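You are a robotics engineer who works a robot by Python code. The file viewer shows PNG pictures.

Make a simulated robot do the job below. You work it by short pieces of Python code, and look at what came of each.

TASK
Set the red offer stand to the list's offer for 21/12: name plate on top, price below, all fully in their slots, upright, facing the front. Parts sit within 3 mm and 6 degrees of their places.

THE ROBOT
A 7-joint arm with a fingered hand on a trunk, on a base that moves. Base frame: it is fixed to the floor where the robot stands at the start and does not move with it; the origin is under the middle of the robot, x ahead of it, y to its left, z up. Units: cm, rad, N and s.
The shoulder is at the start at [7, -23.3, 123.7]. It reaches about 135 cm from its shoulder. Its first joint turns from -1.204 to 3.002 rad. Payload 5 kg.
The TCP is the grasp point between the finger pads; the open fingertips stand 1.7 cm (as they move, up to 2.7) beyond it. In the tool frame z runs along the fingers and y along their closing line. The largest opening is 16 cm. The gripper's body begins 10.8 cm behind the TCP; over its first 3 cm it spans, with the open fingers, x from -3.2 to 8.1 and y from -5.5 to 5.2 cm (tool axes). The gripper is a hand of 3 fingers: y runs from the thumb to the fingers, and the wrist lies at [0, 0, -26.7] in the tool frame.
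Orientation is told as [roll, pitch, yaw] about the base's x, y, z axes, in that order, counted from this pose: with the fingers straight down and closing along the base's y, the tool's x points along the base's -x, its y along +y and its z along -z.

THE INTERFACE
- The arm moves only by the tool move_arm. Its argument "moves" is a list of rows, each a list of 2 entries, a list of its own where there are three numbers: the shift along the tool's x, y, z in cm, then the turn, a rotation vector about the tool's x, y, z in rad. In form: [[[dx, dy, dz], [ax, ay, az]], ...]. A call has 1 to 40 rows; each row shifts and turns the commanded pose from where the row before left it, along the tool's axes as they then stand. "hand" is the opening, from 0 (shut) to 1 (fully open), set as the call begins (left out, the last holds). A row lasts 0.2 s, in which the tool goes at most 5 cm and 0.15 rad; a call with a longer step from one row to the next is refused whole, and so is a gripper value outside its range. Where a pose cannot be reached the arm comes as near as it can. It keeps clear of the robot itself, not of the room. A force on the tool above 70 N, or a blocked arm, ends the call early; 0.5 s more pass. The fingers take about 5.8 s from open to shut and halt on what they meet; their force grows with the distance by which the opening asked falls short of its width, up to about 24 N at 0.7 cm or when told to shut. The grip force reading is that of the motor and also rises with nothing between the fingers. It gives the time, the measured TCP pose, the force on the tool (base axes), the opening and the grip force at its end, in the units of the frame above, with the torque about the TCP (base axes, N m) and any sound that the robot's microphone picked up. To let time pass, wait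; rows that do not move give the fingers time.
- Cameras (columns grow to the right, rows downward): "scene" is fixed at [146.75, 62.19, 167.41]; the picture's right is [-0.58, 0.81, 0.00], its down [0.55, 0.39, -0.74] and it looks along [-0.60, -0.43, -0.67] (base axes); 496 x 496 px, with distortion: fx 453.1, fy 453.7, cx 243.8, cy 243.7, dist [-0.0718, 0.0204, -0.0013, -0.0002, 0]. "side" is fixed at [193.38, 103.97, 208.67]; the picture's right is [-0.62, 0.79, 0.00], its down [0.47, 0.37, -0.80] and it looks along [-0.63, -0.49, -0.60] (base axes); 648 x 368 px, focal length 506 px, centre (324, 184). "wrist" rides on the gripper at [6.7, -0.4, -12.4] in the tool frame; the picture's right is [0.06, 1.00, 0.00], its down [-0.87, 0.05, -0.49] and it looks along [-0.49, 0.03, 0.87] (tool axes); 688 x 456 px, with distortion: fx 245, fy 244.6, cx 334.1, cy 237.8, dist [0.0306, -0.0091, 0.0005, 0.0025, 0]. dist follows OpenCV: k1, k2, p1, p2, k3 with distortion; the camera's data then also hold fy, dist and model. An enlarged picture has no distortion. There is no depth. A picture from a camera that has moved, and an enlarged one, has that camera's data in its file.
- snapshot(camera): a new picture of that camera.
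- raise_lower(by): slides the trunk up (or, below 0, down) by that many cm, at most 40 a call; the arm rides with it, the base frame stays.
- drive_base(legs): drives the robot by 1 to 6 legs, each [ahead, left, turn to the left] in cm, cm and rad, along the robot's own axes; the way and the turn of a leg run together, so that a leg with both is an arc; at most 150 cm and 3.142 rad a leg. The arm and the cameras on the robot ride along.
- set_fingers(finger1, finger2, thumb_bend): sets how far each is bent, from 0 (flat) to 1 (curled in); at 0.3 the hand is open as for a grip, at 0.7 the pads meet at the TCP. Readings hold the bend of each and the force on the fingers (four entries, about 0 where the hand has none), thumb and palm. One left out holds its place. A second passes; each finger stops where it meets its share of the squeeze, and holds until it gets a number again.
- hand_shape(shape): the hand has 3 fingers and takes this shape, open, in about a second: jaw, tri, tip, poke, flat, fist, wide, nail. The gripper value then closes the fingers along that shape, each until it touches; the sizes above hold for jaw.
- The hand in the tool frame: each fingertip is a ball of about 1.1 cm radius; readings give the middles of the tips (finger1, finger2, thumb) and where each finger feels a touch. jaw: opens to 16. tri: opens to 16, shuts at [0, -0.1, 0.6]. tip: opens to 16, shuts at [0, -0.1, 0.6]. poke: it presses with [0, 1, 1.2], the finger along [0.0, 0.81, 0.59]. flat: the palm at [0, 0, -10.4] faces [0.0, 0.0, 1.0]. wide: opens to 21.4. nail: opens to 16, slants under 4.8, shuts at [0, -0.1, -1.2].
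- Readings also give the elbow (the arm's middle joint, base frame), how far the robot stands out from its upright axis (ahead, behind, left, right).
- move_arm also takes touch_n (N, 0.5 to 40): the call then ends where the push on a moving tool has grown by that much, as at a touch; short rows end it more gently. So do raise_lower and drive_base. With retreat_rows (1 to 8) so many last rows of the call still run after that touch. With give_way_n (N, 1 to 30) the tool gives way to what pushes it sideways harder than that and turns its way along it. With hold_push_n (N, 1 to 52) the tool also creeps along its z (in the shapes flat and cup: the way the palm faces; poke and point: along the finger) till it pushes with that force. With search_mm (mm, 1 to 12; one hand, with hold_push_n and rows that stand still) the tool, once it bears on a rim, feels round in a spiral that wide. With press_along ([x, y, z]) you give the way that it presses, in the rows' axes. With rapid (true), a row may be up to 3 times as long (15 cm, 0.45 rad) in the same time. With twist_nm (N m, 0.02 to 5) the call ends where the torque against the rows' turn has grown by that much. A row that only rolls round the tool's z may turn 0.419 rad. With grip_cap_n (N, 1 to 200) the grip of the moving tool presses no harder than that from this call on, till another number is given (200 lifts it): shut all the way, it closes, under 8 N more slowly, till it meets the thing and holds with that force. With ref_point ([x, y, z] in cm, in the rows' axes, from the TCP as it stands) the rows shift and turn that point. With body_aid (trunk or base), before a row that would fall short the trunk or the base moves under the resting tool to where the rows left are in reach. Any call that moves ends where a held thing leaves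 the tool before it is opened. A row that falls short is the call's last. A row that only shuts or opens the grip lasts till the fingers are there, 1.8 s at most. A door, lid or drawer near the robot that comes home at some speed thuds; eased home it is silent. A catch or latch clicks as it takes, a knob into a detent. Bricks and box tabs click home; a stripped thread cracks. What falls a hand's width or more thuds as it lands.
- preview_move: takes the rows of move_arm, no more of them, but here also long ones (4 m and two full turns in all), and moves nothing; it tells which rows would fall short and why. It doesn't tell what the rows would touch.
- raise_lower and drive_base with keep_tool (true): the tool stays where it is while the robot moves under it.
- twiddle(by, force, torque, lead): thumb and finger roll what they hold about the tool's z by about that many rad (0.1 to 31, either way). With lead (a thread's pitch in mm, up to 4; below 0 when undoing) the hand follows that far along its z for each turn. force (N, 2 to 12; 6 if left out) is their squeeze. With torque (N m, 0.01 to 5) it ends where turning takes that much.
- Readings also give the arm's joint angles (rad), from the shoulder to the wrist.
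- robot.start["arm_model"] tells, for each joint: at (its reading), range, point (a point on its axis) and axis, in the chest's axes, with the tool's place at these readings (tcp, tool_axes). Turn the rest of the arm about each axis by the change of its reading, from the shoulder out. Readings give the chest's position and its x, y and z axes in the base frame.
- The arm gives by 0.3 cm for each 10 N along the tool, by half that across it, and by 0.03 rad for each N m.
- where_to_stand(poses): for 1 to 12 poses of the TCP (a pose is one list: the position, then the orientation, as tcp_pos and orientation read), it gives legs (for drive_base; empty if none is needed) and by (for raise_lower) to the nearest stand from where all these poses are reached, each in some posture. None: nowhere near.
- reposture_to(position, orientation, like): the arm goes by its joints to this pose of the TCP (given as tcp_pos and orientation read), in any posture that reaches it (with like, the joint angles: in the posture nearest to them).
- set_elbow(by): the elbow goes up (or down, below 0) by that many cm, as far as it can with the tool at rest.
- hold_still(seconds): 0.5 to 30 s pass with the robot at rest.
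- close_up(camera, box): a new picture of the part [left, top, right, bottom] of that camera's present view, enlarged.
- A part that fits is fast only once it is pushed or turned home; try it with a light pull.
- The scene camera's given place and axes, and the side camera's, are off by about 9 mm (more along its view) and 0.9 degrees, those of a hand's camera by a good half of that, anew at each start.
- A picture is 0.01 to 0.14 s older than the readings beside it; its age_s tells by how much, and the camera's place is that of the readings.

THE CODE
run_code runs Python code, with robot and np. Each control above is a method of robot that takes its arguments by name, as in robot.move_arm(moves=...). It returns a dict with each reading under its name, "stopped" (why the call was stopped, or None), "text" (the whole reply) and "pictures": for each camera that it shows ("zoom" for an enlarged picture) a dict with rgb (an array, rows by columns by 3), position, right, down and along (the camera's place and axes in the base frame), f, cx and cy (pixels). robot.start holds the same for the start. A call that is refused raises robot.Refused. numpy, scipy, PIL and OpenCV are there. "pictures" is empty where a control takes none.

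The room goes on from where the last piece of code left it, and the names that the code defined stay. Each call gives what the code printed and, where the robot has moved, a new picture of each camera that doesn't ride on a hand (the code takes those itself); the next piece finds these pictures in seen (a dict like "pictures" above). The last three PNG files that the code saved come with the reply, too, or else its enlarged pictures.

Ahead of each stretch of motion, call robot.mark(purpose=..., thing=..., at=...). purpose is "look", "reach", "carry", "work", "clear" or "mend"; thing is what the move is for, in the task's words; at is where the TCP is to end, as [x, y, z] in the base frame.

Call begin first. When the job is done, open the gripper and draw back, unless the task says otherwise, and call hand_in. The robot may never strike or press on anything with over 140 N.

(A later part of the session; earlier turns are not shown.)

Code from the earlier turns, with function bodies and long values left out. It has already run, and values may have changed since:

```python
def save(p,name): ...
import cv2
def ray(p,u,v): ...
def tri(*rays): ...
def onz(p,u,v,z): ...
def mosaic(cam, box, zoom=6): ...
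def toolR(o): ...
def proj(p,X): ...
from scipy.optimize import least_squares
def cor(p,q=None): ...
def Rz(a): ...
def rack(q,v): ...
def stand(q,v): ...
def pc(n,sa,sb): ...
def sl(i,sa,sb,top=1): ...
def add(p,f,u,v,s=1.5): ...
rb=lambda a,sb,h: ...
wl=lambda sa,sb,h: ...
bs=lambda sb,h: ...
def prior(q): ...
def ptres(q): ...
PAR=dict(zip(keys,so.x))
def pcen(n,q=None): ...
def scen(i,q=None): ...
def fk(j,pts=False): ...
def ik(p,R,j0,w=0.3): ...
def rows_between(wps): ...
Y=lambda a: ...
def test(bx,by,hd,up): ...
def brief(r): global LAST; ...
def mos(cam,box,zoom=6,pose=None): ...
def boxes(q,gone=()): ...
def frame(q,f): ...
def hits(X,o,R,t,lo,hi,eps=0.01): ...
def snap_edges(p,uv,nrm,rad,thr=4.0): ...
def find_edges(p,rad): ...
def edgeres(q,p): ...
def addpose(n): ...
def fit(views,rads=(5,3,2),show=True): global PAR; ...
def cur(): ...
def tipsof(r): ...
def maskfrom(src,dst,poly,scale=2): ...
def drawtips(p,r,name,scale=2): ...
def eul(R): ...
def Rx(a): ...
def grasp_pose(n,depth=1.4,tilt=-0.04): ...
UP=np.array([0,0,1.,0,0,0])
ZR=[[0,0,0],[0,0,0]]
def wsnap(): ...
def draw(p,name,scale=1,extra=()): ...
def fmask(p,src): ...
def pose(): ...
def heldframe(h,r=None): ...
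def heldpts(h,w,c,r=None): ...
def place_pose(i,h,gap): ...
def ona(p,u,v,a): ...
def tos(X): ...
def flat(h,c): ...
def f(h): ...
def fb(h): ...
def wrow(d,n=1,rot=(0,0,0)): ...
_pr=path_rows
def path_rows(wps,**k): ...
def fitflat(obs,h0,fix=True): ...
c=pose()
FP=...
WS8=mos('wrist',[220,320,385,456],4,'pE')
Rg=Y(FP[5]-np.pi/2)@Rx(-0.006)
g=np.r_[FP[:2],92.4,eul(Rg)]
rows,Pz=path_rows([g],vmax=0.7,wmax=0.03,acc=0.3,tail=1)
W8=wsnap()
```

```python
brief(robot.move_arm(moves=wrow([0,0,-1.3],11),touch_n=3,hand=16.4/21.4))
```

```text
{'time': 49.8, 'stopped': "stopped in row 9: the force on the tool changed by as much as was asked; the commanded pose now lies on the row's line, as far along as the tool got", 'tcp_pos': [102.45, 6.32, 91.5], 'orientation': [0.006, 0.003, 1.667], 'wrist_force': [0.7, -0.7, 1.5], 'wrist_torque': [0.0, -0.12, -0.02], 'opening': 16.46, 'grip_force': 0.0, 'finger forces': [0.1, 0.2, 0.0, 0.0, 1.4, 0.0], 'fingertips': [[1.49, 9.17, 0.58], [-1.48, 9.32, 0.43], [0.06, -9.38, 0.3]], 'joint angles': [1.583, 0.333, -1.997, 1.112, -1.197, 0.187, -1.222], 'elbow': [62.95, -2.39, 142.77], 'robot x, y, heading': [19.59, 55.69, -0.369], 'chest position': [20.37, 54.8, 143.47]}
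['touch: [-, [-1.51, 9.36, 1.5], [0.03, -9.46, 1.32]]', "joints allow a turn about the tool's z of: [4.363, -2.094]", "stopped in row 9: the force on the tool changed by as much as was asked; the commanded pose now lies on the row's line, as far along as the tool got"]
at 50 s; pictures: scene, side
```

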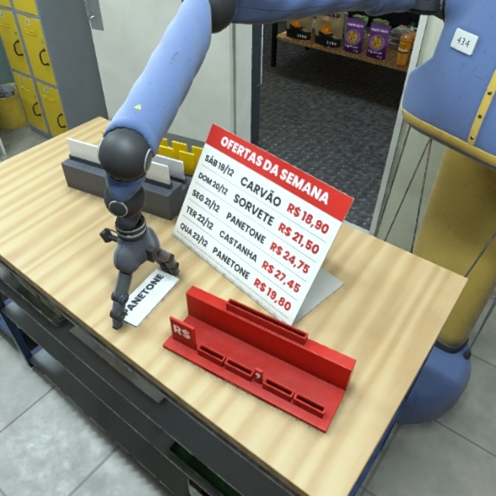

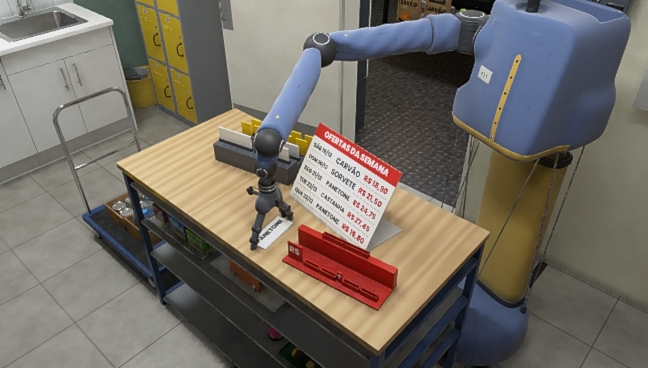

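```python
brief(robot.move_arm(moves=[ZR]*6,hand=14.9/21.4,grip_cap_n=10,hold_push_n=4))
W8=wsnap();W8['use']='s';draw(W8,'a.png',2,fb(FP))
```

```text
{'time': 51.8, 'stopped': None, 'tcp_pos': [102.61, 6.3, 91.61], 'orientation': [0.005, 0.003, 1.667], 'wrist_force': [-0.4, -1.4, 3.7], 'wrist_torque': [0.03, -0.16, 0.04], 'opening': 15.36, 'grip_force': 5.5, 'finger forces': [2.0, 2.6, 0.0, 0.1, 5.5, 0.0], 'fingertips': [[1.54, 8.88, 0.63], [-1.5, 8.88, 0.61], [0.07, -8.84, 0.57]], 'joint angles': [1.583, 0.335, -1.995, 1.115, -1.196, 0.185, -1.222], 'elbow': [62.95, -2.39, 142.77], 'robot x, y, heading': [19.59, 55.69, -0.369], 'chest position': [20.33, 54.81, 143.47]}
['mean force: [-1.01, 0.1, 4.52]', 'touch: [[1.58, 8.09, 1.08], [-1.43, 8.14, 1.05], [-0.07, -8.18, 1.06]]', "joints allow a turn about the tool's z of: [4.363, -2.094]"]
at 52 s; pictures: scene, side, a.png
```

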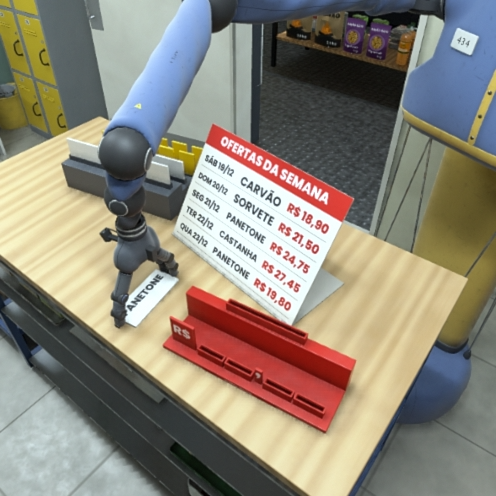

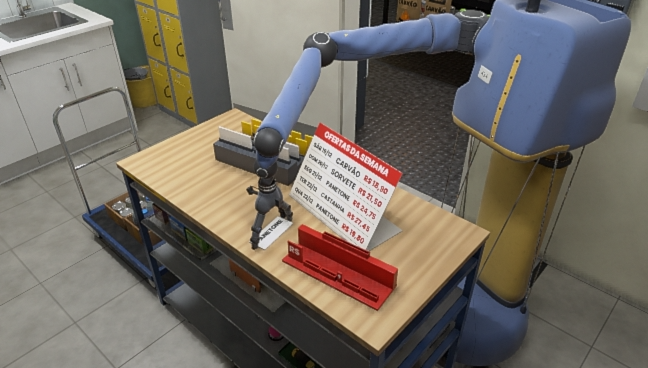

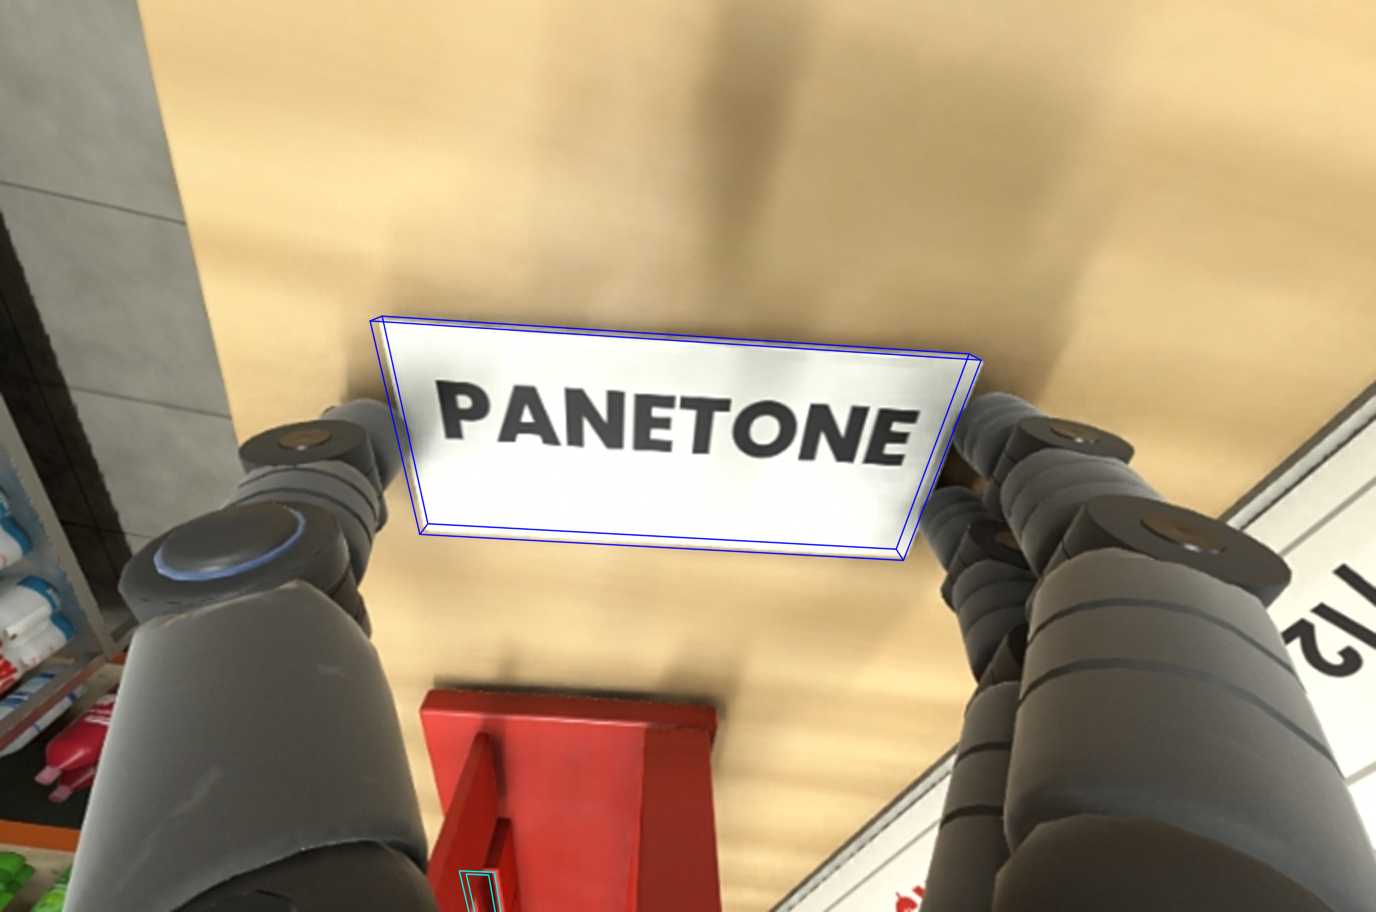

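```python
WA0=W8
brief(robot.move_arm(moves=wrow([0,0,1.2],4)))
W8=wsnap();W8['use']='s';draw(W8,'a.png',2,fb(FP))
def track(a,b,box):
    ga=cv2.cvtColor(a['rgb'],cv2.COLOR_RGB2GRAY).astype(np.float32);gb=cv2.cvtColor(b['rgb'],cv2.COLOR_RGB2GRAY).astype(np.float32)
    l,t,r,bt=box;M=np.array([[1,0,l],[0,1,t]],np.float32)
    cc,M=cv2.findTransformECC(ga[t:bt,l:r],gb,M,cv2.MOTION_TRANSLATION,(3,100,1e-6),None,3);return np.round(M[:,2]-[l,t],2),round(cc,3)
print(track(WA0,W8,(212,185,290,235)),track(WA0,W8,(385,195,462,240)))
```

```text
{'time': 53.1, 'stopped': 'stopped in row 4: the held thing left the tool; the commanded pose is now the measured one', 'tcp_pos': [102.61, 6.21, 92.75], 'orientation': [0.008, 0.002, 1.668], 'wrist_force': [0.4, 0.9, 0.1], 'wrist_torque': [-0.02, 0.02, 0.02], 'opening': 14.8, 'grip_force': 0.1, 'finger forces': [0.0, 0.1, 0.0, 0.0, 0.0, 0.0], 'fingertips': [[1.5, 8.24, 0.66], [-1.49, 8.29, 0.69], [0.07, -8.47, 0.62]], 'joint angles': [1.597, 0.337, -1.991, 1.119, -1.211, 0.192, -1.222], 'elbow': [62.76, -2.55, 143.76], 'robot x, y, heading': [19.59, 55.69, -0.369], 'chest position': [20.38, 54.8, 143.47]}
["joints allow a turn about the tool's z of: [4.363, -2.094]", 'stopped in row 4: the held thing left the tool; the commanded pose is now the measured one']
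(array([ 9.62, -5.54]), 0.928) (array([-1.56, -5.43]), 0.906)
at 53 s; pictures: scene, side, a.png
```

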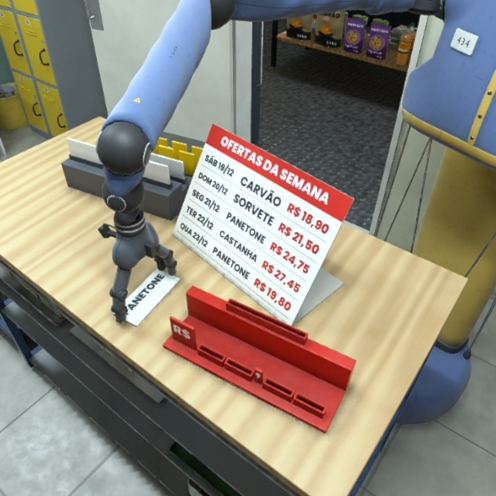

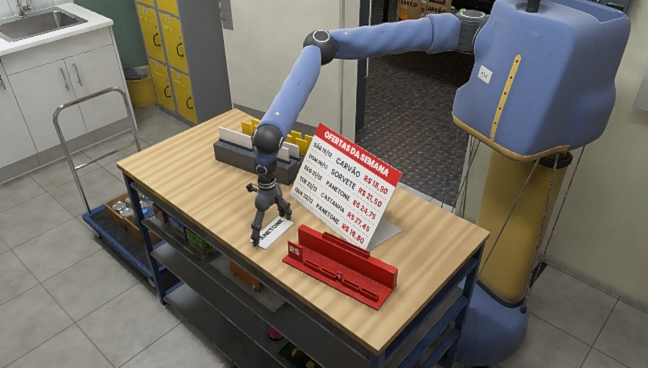

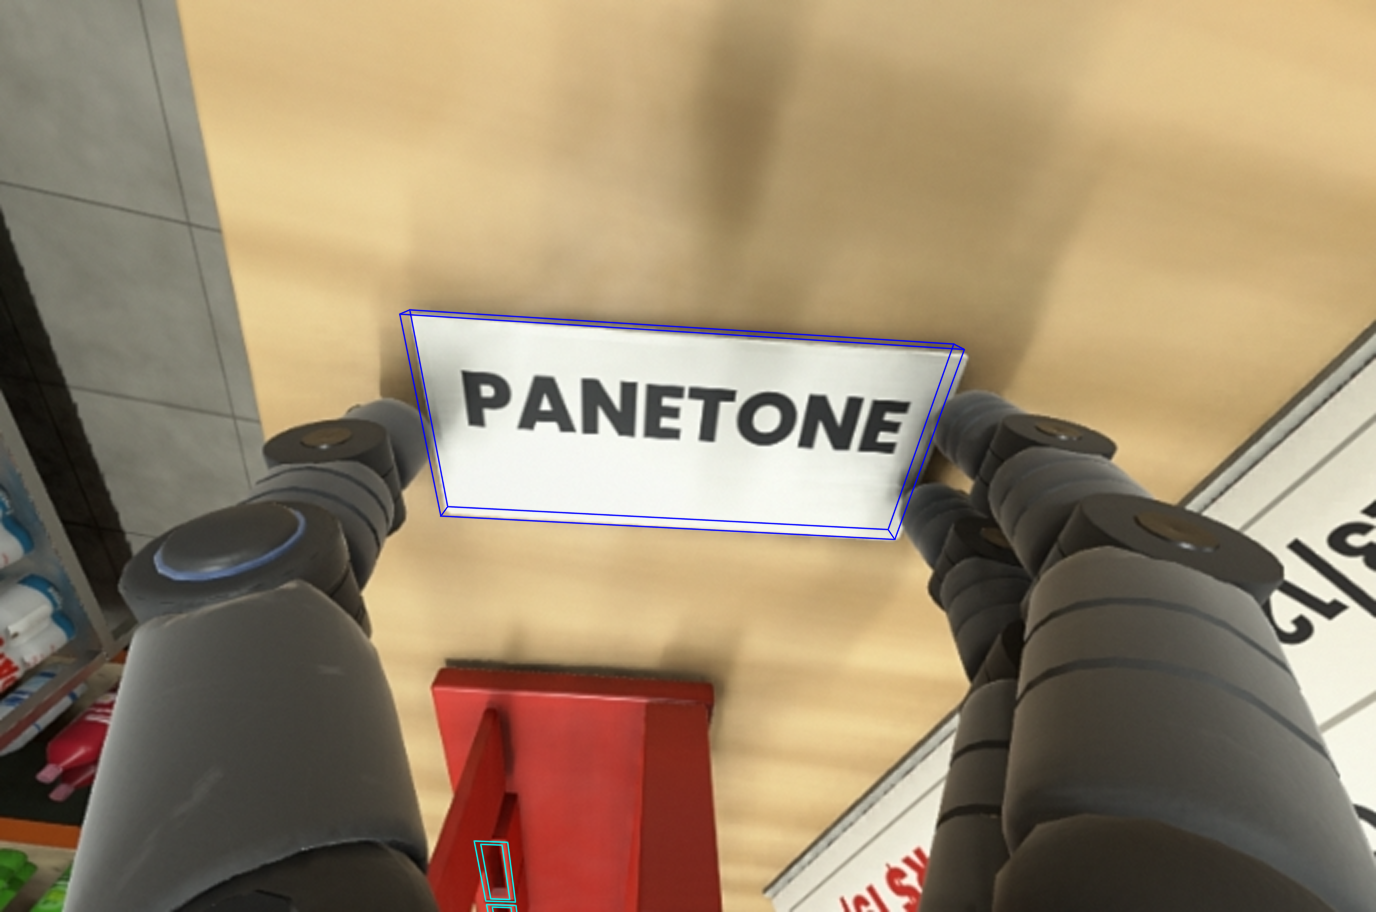

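```python
FP=fitflat([(W8,(-8,3.4,.3),406/2,316/2),(W8,(8,3.4,.3),969/2,352/2),(W8,(-8,-3.4,.3),446/2,517/2),(W8,(8,-3.4,.3),899/2,541/2)],FP)
robot.mark(purpose='mend',thing='fallen PANETONE name plate',at=[float(FP[0]),float(FP[1]),91.3])
c=pose();g=np.r_[FP[:2],94.2,0,0,FP[5]-np.pi]
rows,Pz=path_rows([c+UP*1.5],vmax=0.8,acc=0.5)
brief(robot.move_arm(moves=rows))
brief(robot.hand_shape(shape='nail'))
rows,Pz=path_rows([g],vmax=1.5,wmax=0.12,acc=0.5)
brief(robot.move_arm(moves=rows,hand=7.6/16))
W8=wsnap();W8['use']='s';draw(W8,'a.png',2,fb(FP))
B=mos('scene',[100,240,183,323],6);drawtips(B,LAST,'b.png',2)
```

```text
[102.396, 6.317, 90.521, -0.0, -0.0, 3.238] [ 0.17  0.09  0.17 -0.09 -0.2   0.07 -0.21 -0.06 -0.   -0.01]
{'time': 53.9, 'stopped': None, 'tcp_pos': [102.47, 6.23, 94.1], 'orientation': [0.007, 0.002, 1.668], 'wrist_force': [0.6, 0.4, 0.1], 'wrist_torque': [0.01, 0.03, -0.03], 'opening': 14.86, 'grip_force': 0.1, 'finger forces': [0.0, 0.1, 0.0, 0.0, 0.0, 0.1], 'fingertips': [[1.54, 8.46, 0.73], [-1.48, 8.4, 0.7], [0.03, -8.75, 0.47]], 'joint angles': [1.613, 0.344, -1.986, 1.133, -1.227, 0.195, -1.218], 'elbow': [62.7, -2.76, 144.39], 'robot x, y, heading': [19.59, 55.69, -0.369], 'chest position': [20.36, 54.78, 143.47]}
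["joints allow a turn about the tool's z of: [4.363, -2.094]"]
{'time': 54.8, 'stopped': None, 'tcp_pos': [102.47, 6.25, 94.06], 'orientation': [0.008, 0.002, 1.668], 'wrist_force': [-0.7, 0.1, -0.7], 'wrist_torque': [0.01, -0.02, -0.01], 'opening': 15.98, 'grip_force': 0.1, 'finger forces': [0.1, 0.0, 0.1, 0.0, 0.0, 0.0], 'fingertips': [[1.49, 9.12, 0.63], [-1.45, 9.05, 0.73], [0.04, -9.2, 0.54]], 'joint angles': [1.611, 0.344, -1.986, 1.133, -1.227, 0.197, -1.218], 'elbow': [62.4, -2.91, 144.11], 'robot x, y, heading': [19.59, 55.69, -0.369], 'chest position': [20.38, 54.79, 143.47]}
[]
{'time': 58.5, 'stopped': None, 'tcp_pos': [102.51, 6.27, 94.44], 'orientation': [0.005, -0.002, 0.094], 'wrist_force': [-0.2, 0.1, -0.6], 'wrist_torque': [0.03, -0.01, 0.0], 'opening': 7.62, 'grip_force': 0.1, 'finger forces': [0.1, 0.0, 0.0, 0.1, 0.0, 0.0], 'fingertips': [[1.52, 4.82, 0.55], [-1.47, 4.78, 0.65], [-0.01, -5.04, 0.57]], 'joint angles': [1.6, 0.356, -1.951, 1.138, -1.239, 0.175, 0.346], 'elbow': [62.36, -3.55, 143.79], 'robot x, y, heading': [19.59, 55.69, -0.369], 'chest position': [20.38, 54.77, 143.43]}
["joints allow a turn about the tool's z of: [2.793, -3.665]"]
at 58 s; pictures: scene, side, a.png, b.png
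```

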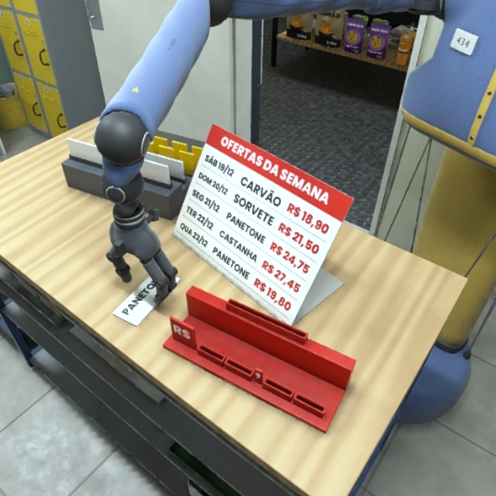

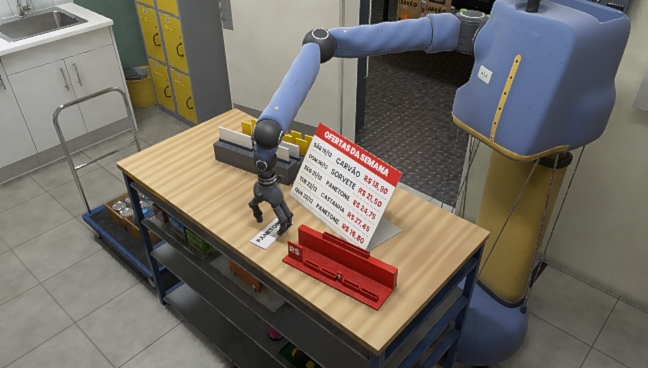

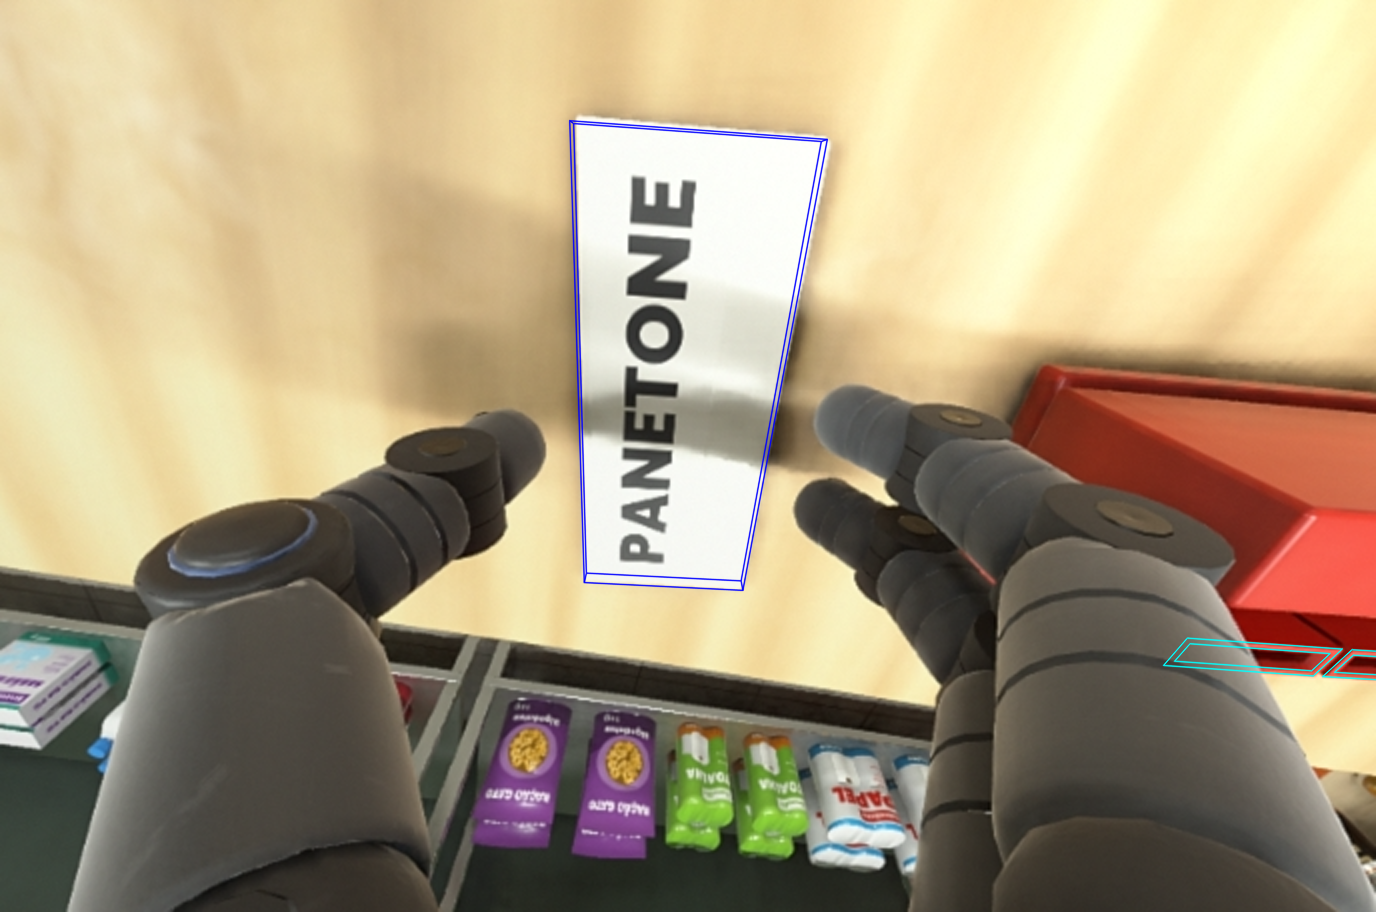

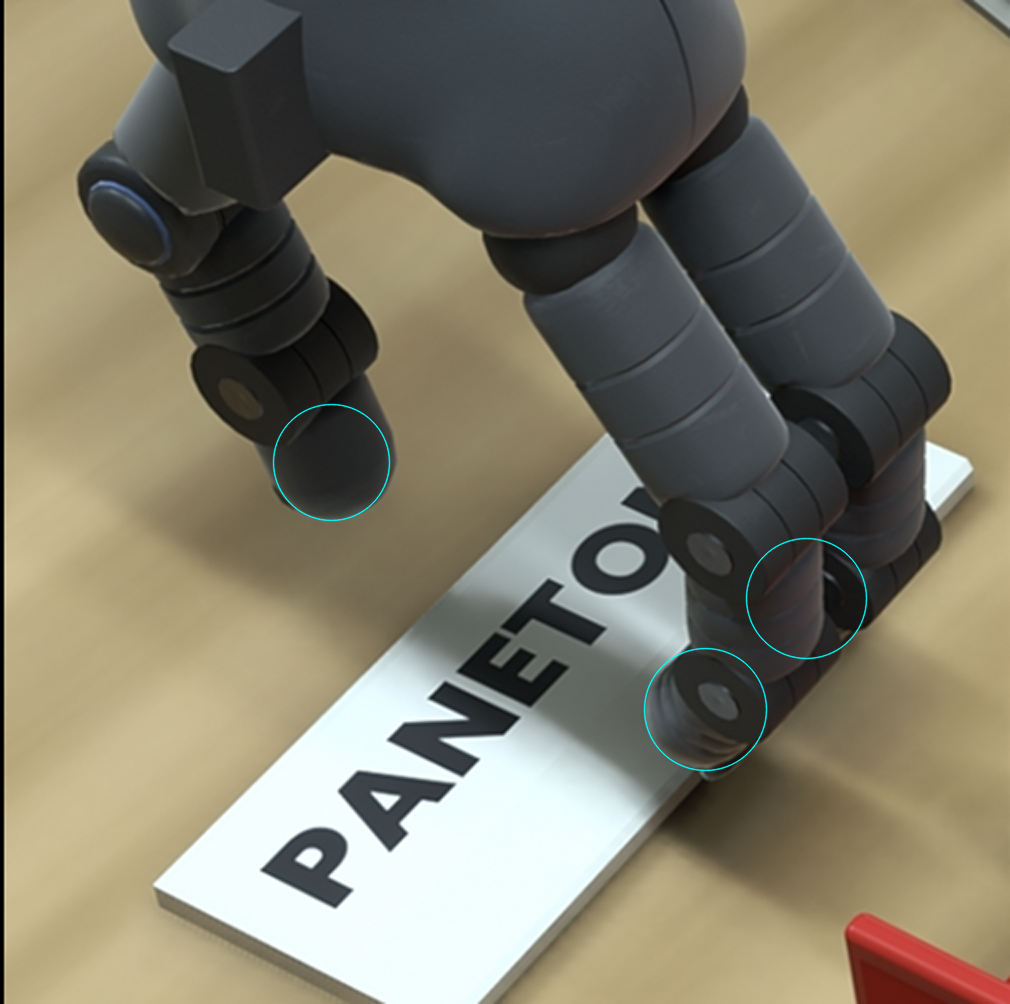

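```python
def tool_on_x(p,u,v,x,r=None):
    r=r or LAST;p0=np.array(r['tcp_pos']);Rt=toolR(r['orientation']);o,d=ray(cor(p),u,v);o=Rt.T@(o-p0);d=Rt.T@d;return o+d*(x-o[0])/d[0]
for op,fd,td,ft,tt in [(16,(1075,432),(300,438),(9.1,.63),(-9.15,.48)),(8,(963,420),(436,448),(5.09,.65),(-5.18,.51)),(7.6,(957,419),(442,447),(4.8,.6),(-5.04,.55)),(4.85,(907,413),(493,450),(3.53,.57),(-3.5,.42)),(3.4,(878,408),(516,450),(2.7,.63),(-2.85,.41))]:
    a=tool_on_x(W8,fd[0]/2,fd[1]/2,2.7);b=tool_on_x(W8,td[0]/2,td[1]/2,1.25)
    print(op,a,b,np.degrees(np.arctan2(a[1]-ft[0],ft[1]-a[2])).round(),np.degrees(np.arctan2(tt[0]-b[1],tt[1]-b[2])).round())
brief(robot.move_arm(moves=wrow([0,0,-1.0],3),hand=6.2/16))
W8=wsnap();W8['use']='s';draw(W8,'a.png',2,fb(FP))
B=mos('scene',[100,240,183,323],6);drawtips(B,LAST,'b.png',2)
```

```text
16 [ 2.7   8.36 -2.45] [ 1.25 -8.68 -2.14] -13.0 -10.0
8 [ 2.7   6.13 -2.13] [ 1.25 -5.61 -2.22] 21.0 9.0
7.6 [ 2.7   6.02 -2.09] [ 1.25 -5.5  -2.15] 24.0 10.0
4.85 [ 2.7   5.   -1.91] [ 1.25 -4.34 -2.15] 31.0 18.0
3.4 [ 2.7   4.42 -1.7 ] [ 1.25 -3.83 -2.08] 36.0 22.0
{'time': 59.5, 'stopped': None, 'tcp_pos': [102.38, 6.5, 93.4], 'orientation': [0.005, 0.0, 0.096], 'wrist_force': [-0.7, 0.4, -0.1], 'wrist_torque': [0.0, 0.02, -0.03], 'opening': 6.39, 'grip_force': 0.1, 'finger forces': [0.1, 0.0, 0.0, 0.0, 0.1, 0.1], 'fingertips': [[1.47, 3.82, -0.01], [-1.52, 3.81, -0.02], [0.02, -3.77, -0.01]], 'joint angles': [1.59, 0.356, -1.951, 1.136, -1.232, 0.169, 0.344], 'elbow': [61.97, -3.32, 143.12], 'robot x, y, heading': [19.59, 55.69, -0.369], 'chest position': [20.38, 54.78, 143.43]}
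["joints allow a turn about the tool's z of: [2.793, -3.665]"]
at 59 s; pictures: scene, side, a.png, b.png
```

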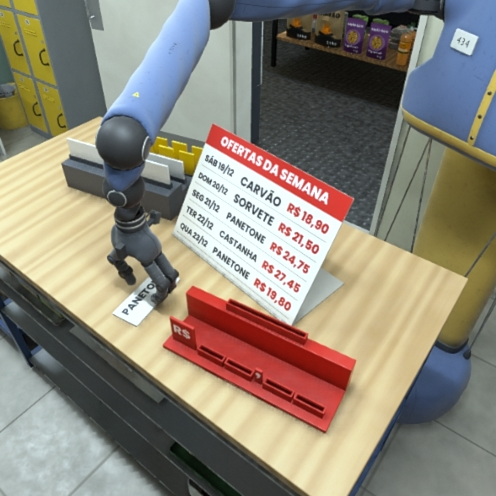

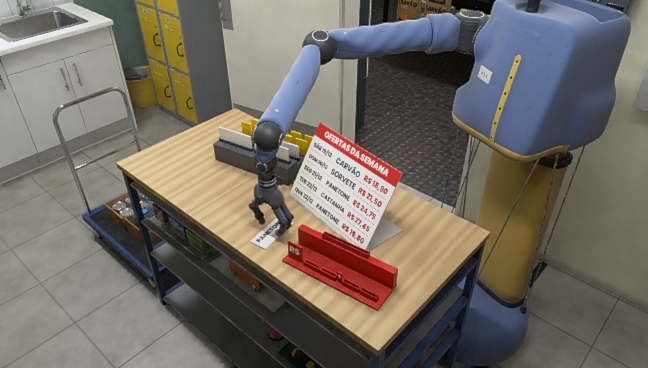

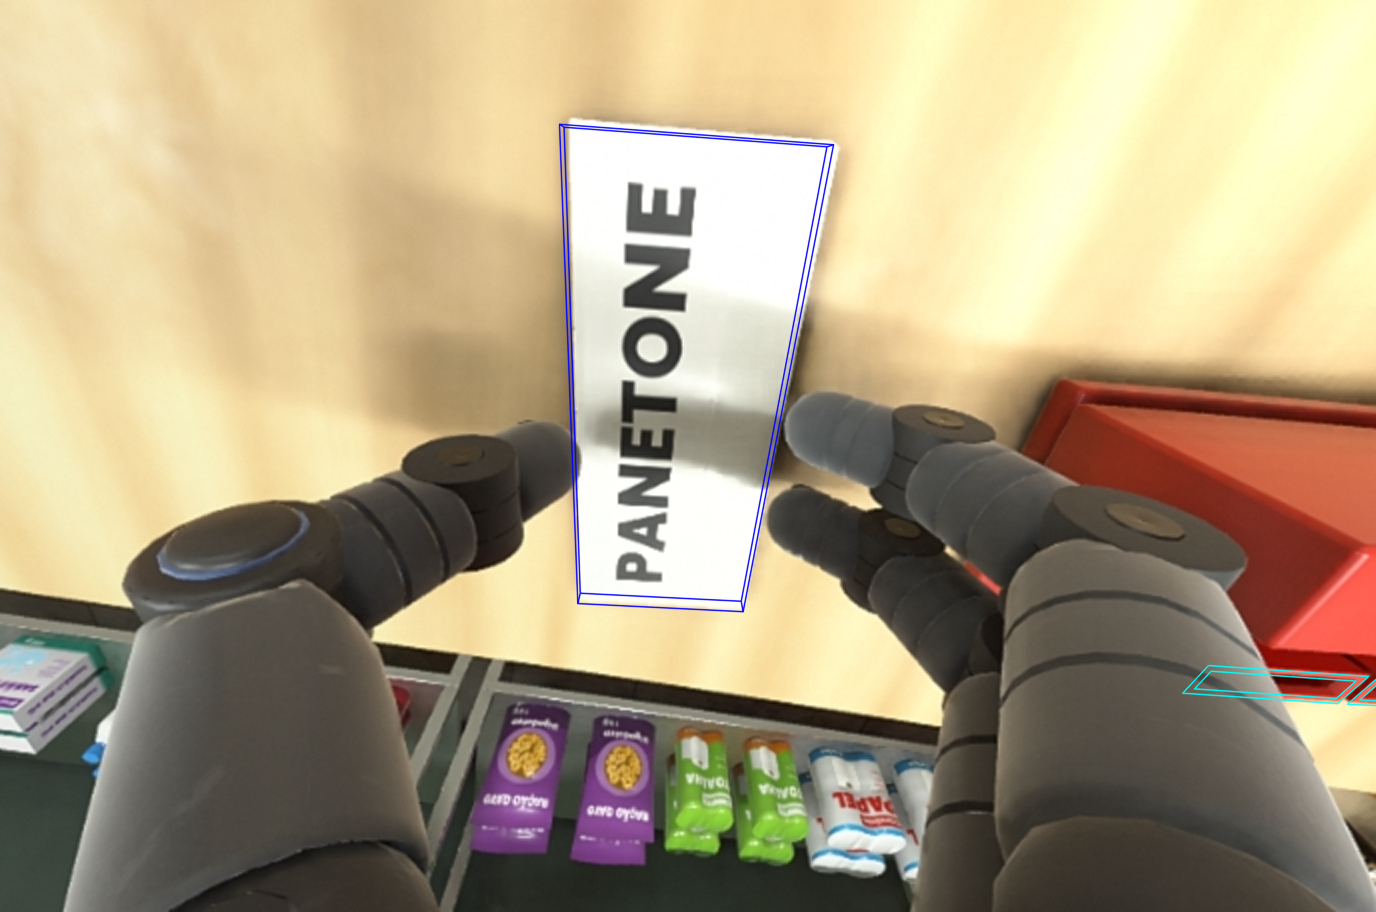

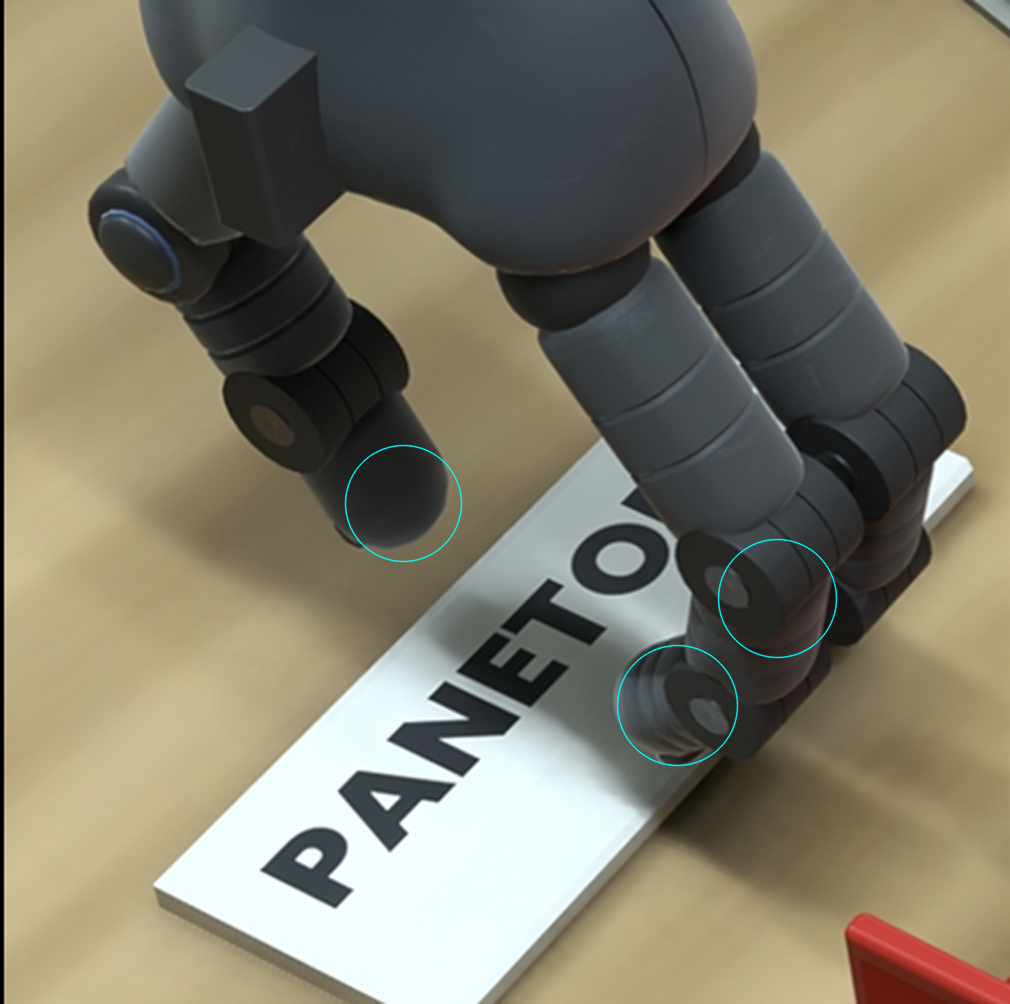

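```python
FP=fitflat([(W8,(8,3.4,.3),567/2,119/2),(W8,(8,-3.4,.3),838/2,141/2),(W8,(-8,3.4,.3),580/2,601/2),(W8,(-8,-3.4,.3),745/2,610/2)],FP)
Rg=Y(FP[5]-np.pi)@Rx(0.028)
g=np.r_[np.r_[FP[:2],90.15+1.3]-Rg@[0,-0.15,1.35],eul(Rg)];print(g)
rows,Pz=path_rows([g],vmax=0.5,wmax=0.02,acc=0.3)
rows+=[[[float(v) for v in Rg.T@[0,0,-0.12]],[0,0,0]]]*14
brief(robot.move_arm(moves=rows,touch_n=3))
W8=wsnap();W8['use']='s';draw(W8,'a.png',2)
B=mos('scene',[100,245,183,328],6);drawtips(B,LAST,'b.png',2)
```

```text
[102.306, 6.45, 90.483, 0.0, 0.0, 3.235] [-0.69  0.32  0.78  0.11 -0.12 -0.26 -0.03 -0.46  0.    0.1 ]
[102.29   6.64  92.8   -0.03   0.     0.09]
{'time': 63.7, 'stopped': "stopped in row 17: the force on the tool changed by as much as was asked; the commanded pose now lies on the row's line, as far along as the tool got", 'tcp_pos': [102.41, 6.33, 91.17], 'orientation': [-0.029, 0.001, 0.094], 'wrist_force': [-0.3, 0.6, 0.9], 'wrist_torque': [-0.01, -0.01, -0.02], 'opening': 6.14, 'grip_force': 0.1, 'finger forces': [0.1, 0.3, 0.0, 0.0, 0.1, 0.0], 'fingertips': [[1.46, 4.06, -0.13], [-1.48, 4.1, -0.07], [0.04, -4.27, -0.21]], 'joint angles': [1.569, 0.34, -1.963, 1.129, -1.22, 0.129, 0.354], 'elbow': [62.83, -2.66, 142.05], 'robot x, y, heading': [19.59, 55.69, -0.369], 'chest position': [20.38, 54.8, 143.43]}
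["joints allow a turn about the tool's z of: [2.793, -3.665]", "stopped in row 17: the force on the tool changed by as much as was asked; the commanded pose now lies on the row's line, as far along as the tool got"]
at 64 s; pictures: scene, side, a.png, b.png
```

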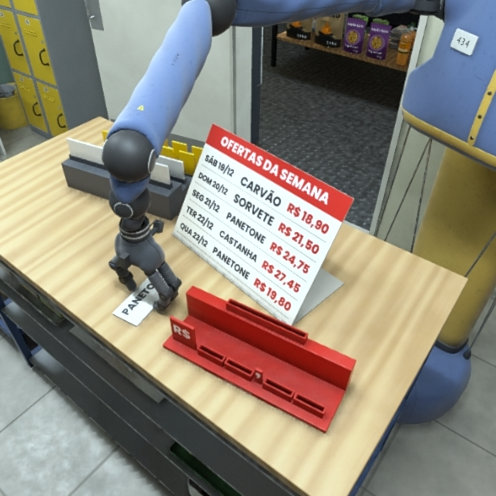

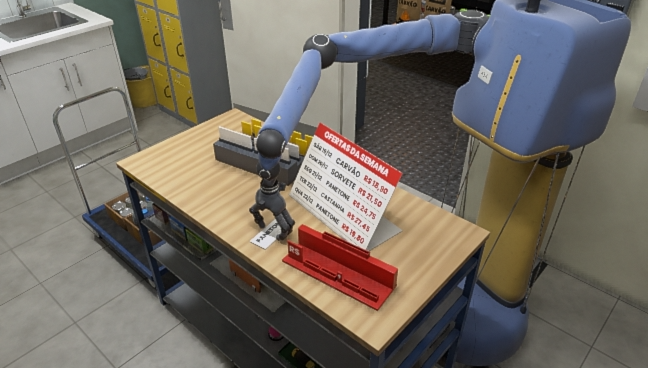

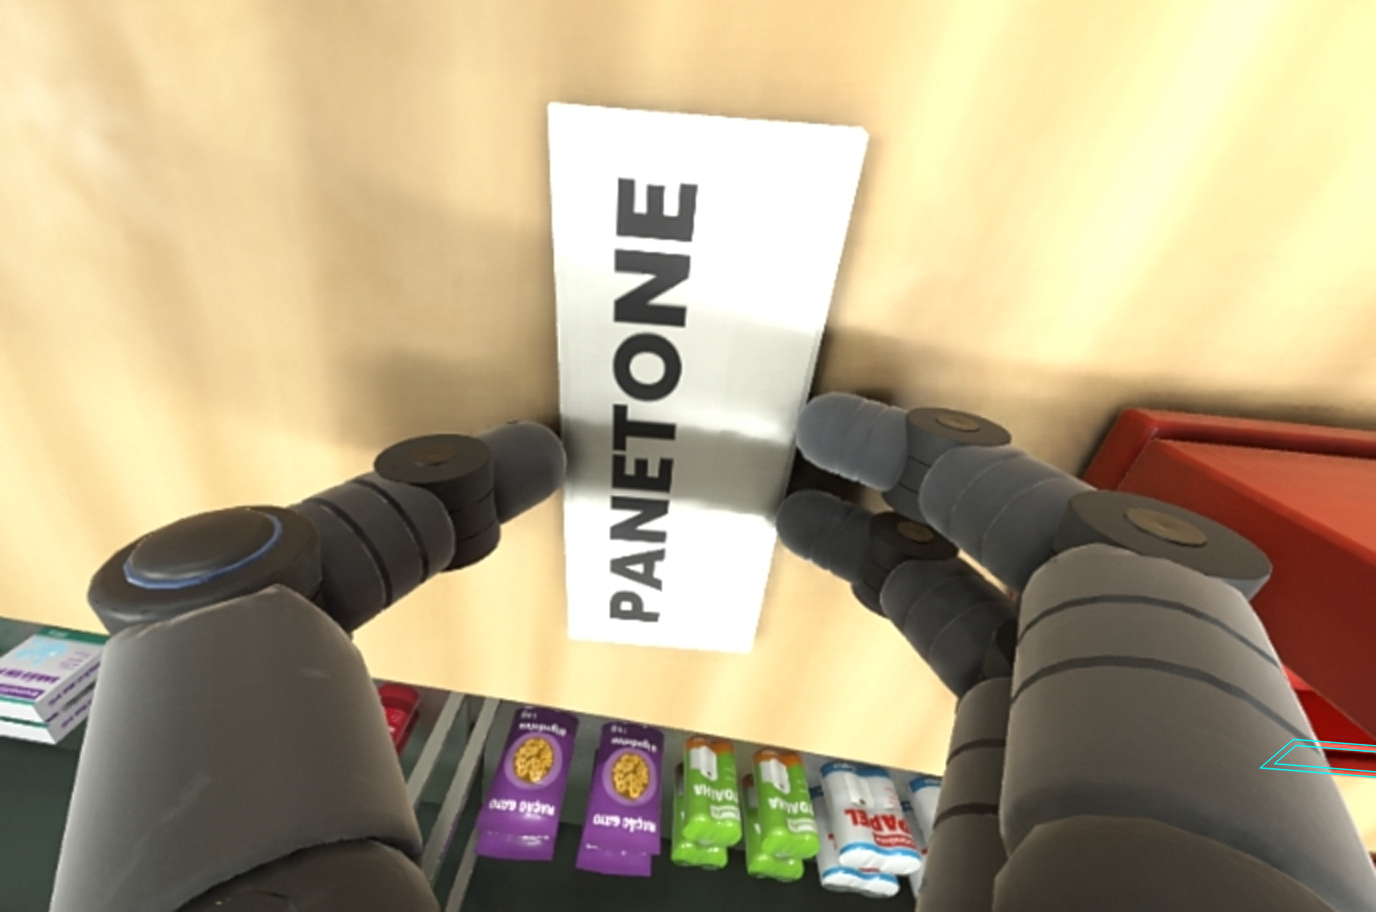

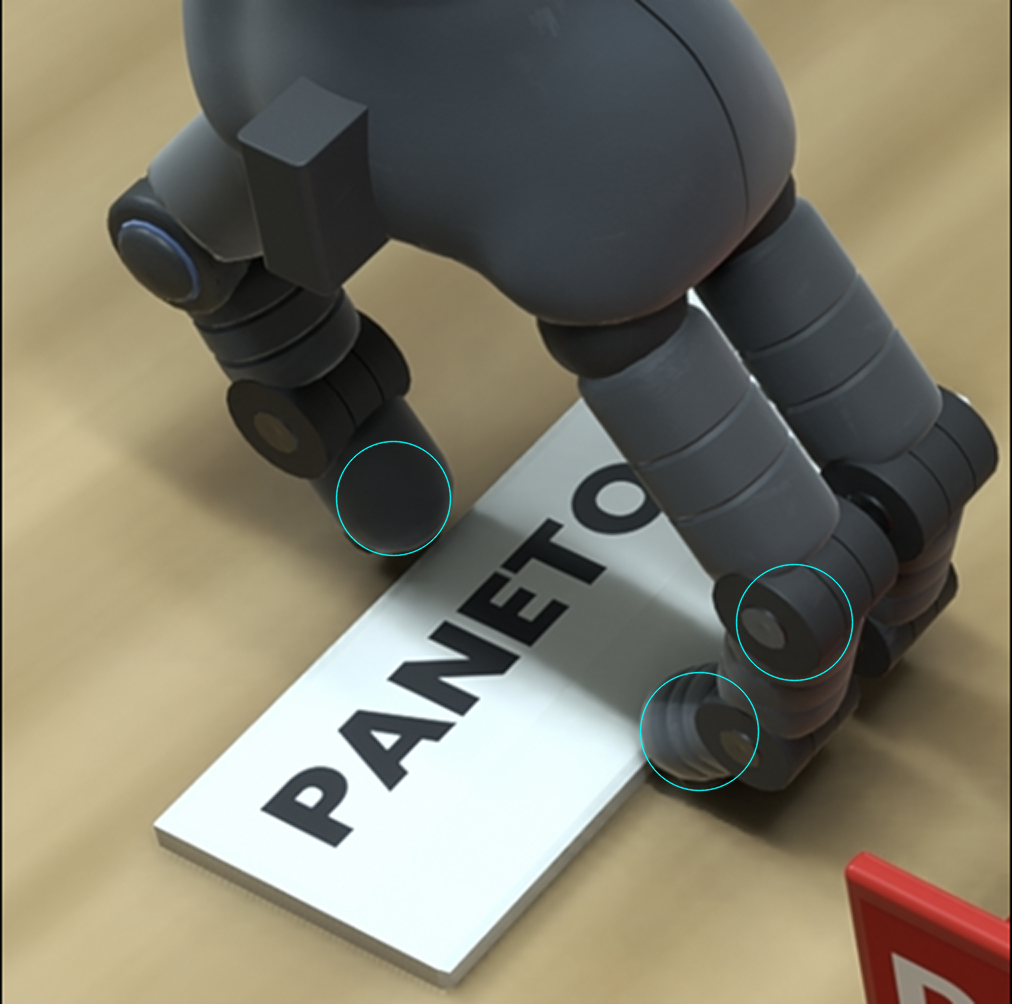

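```python
brief(robot.move_arm(moves=wrow([0,0,-0.2],4)+[ZR]*2,hand=5.5/16,grip_cap_n=10))
brief(robot.move_arm(moves=[ZR]*6,hold_push_n=4))
W8=wsnap();W8['use']='s';draw(W8,'a.png',2)
```

```text
{'time': 64.9, 'stopped': 'stopped in row 1: the held thing left the tool; the commanded pose is now the measured one', 'tcp_pos': [102.34, 6.46, 91.09], 'orientation': [-0.029, 0.001, 0.094], 'wrist_force': [0.1, -0.4, 0.2], 'wrist_torque': [0.03, 0.01, 0.0], 'opening': 5.72, 'grip_force': 7.8, 'finger forces': [0.7, 0.7, 0.0, 0.1, 1.7, 0.0], 'fingertips': [[1.55, 3.78, -0.54], [-1.5, 3.66, -0.53], [-0.03, -3.77, -0.62]], 'joint angles': [1.567, 0.34, -1.963, 1.129, -1.218, 0.127, 0.356], 'elbow': [62.76, -2.61, 141.85], 'robot x, y, heading': [19.59, 55.69, -0.369], 'chest position': [20.38, 54.79, 143.43]}
['touch: [[1.78, 3.27, 0.62], [-1.24, 3.37, 0.75], [-0.3, -3.49, 0.82]]', "joints allow a turn about the tool's z of: [2.793, -3.665]", 'stopped in row 1: the held thing left the tool; the commanded pose is now the measured one']
{'time': 66.5, 'stopped': None, 'tcp_pos': [102.33, 6.42, 90.85], 'orientation': [-0.029, 0.001, 0.094], 'wrist_force': [-0.2, 0.0, 2.5], 'wrist_torque': [0.02, 0.02, 0.0], 'opening': 5.49, 'grip_force': 0.9, 'finger forces': [1.3, 0.6, 0.0, 0.0, 0.9, 0.0], 'fingertips': [[1.58, 3.65, -0.73], [-1.52, 3.68, -0.58], [0.01, -3.95, -0.79]], 'joint angles': [1.564, 0.339, -1.963, 1.124, -1.216, 0.127, 0.353], 'elbow': [62.77, -2.24, 141.42], 'robot x, y, heading': [19.59, 55.69, -0.369], 'chest position': [20.35, 54.81, 143.43]}
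['mean force: [-0.08, 0.02, 2.36]', 'touch: [[1.54, 3.31, 0.18], [-1.49, 3.26, 0.15], [-0.06, -3.47, 0.34]]', "joints allow a turn about the tool's z of: [2.793, -3.665]"]
at 67 s; pictures: scene, side, a.png
```

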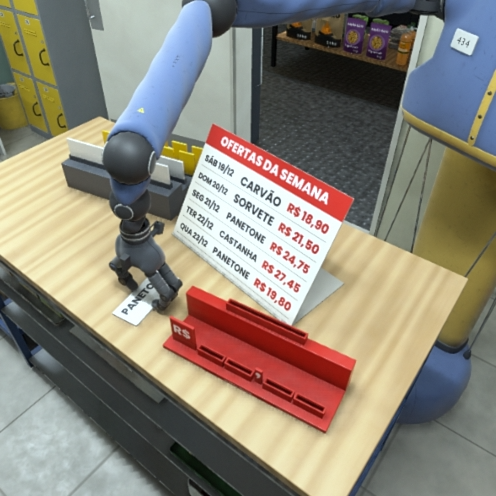

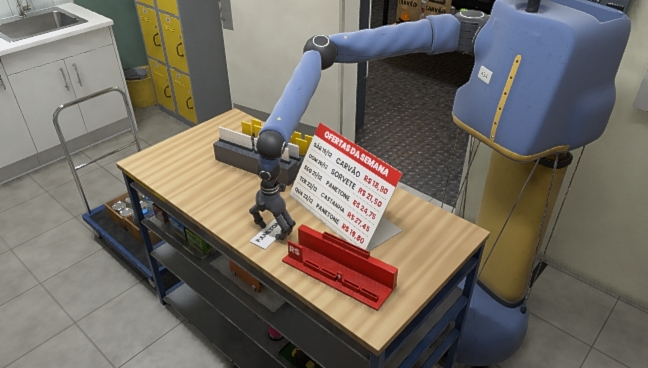

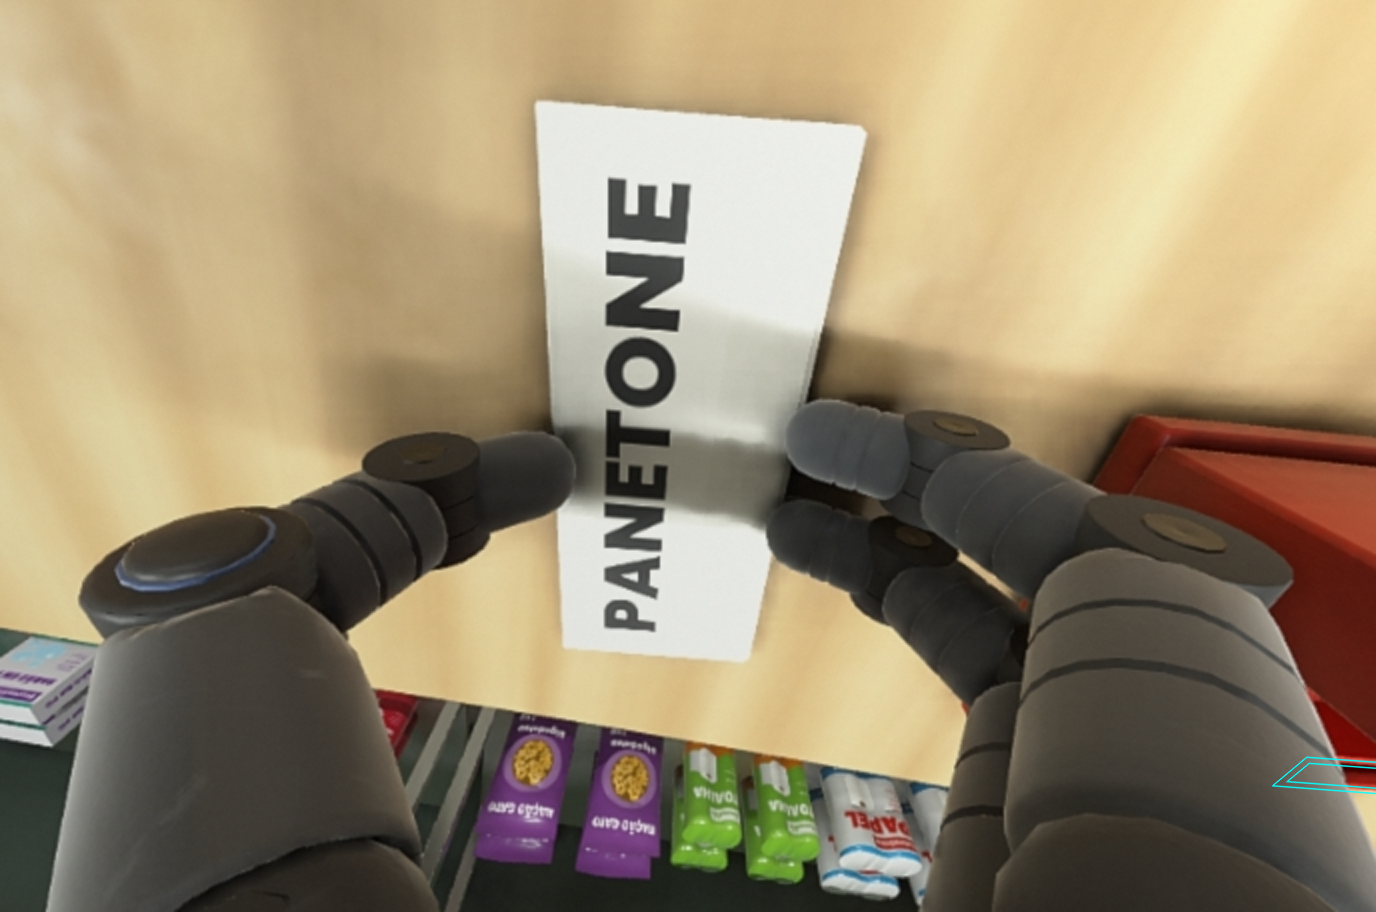

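```python
brief(robot.move_arm(moves=[ZR]*8,hand=4.2/16,grip_cap_n=8,hold_push_n=3))
W8=wsnap();W8['use']='s';draw(W8,'a.png',2)
B=mos('scene',[100,245,183,328],6);drawtips(B,LAST,'b.png',2)
```

```text
{'time': 68.5, 'stopped': None, 'tcp_pos': [102.32, 6.41, 90.85], 'orientation': [-0.032, -0.001, 0.094], 'wrist_force': [-0.4, -0.7, 2.6], 'wrist_torque': [-0.02, -0.02, 0.0], 'opening': 5.44, 'grip_force': 8.0, 'finger forces': [3.0, 3.8, 0.0, 0.0, 7.2, 0.0], 'fingertips': [[1.58, 3.65, -0.73], [-1.52, 3.68, -0.58], [0.01, -3.95, -0.79]], 'joint angles': [1.564, 0.339, -1.963, 1.127, -1.216, 0.124, 0.354], 'elbow': [62.68, -2.54, 141.83], 'robot x, y, heading': [19.59, 55.69, -0.369], 'chest position': [20.36, 54.81, 143.43]}
['mean force: [0.28, 0.15, 2.66]', 'touch: [[1.63, 3.37, 0.41], [-1.42, 3.35, 0.32], [-0.07, -3.47, 0.46]]', "joints allow a turn about the tool's z of: [2.793, -3.665]"]
at 69 s; pictures: scene, side, a.png, b.png
```

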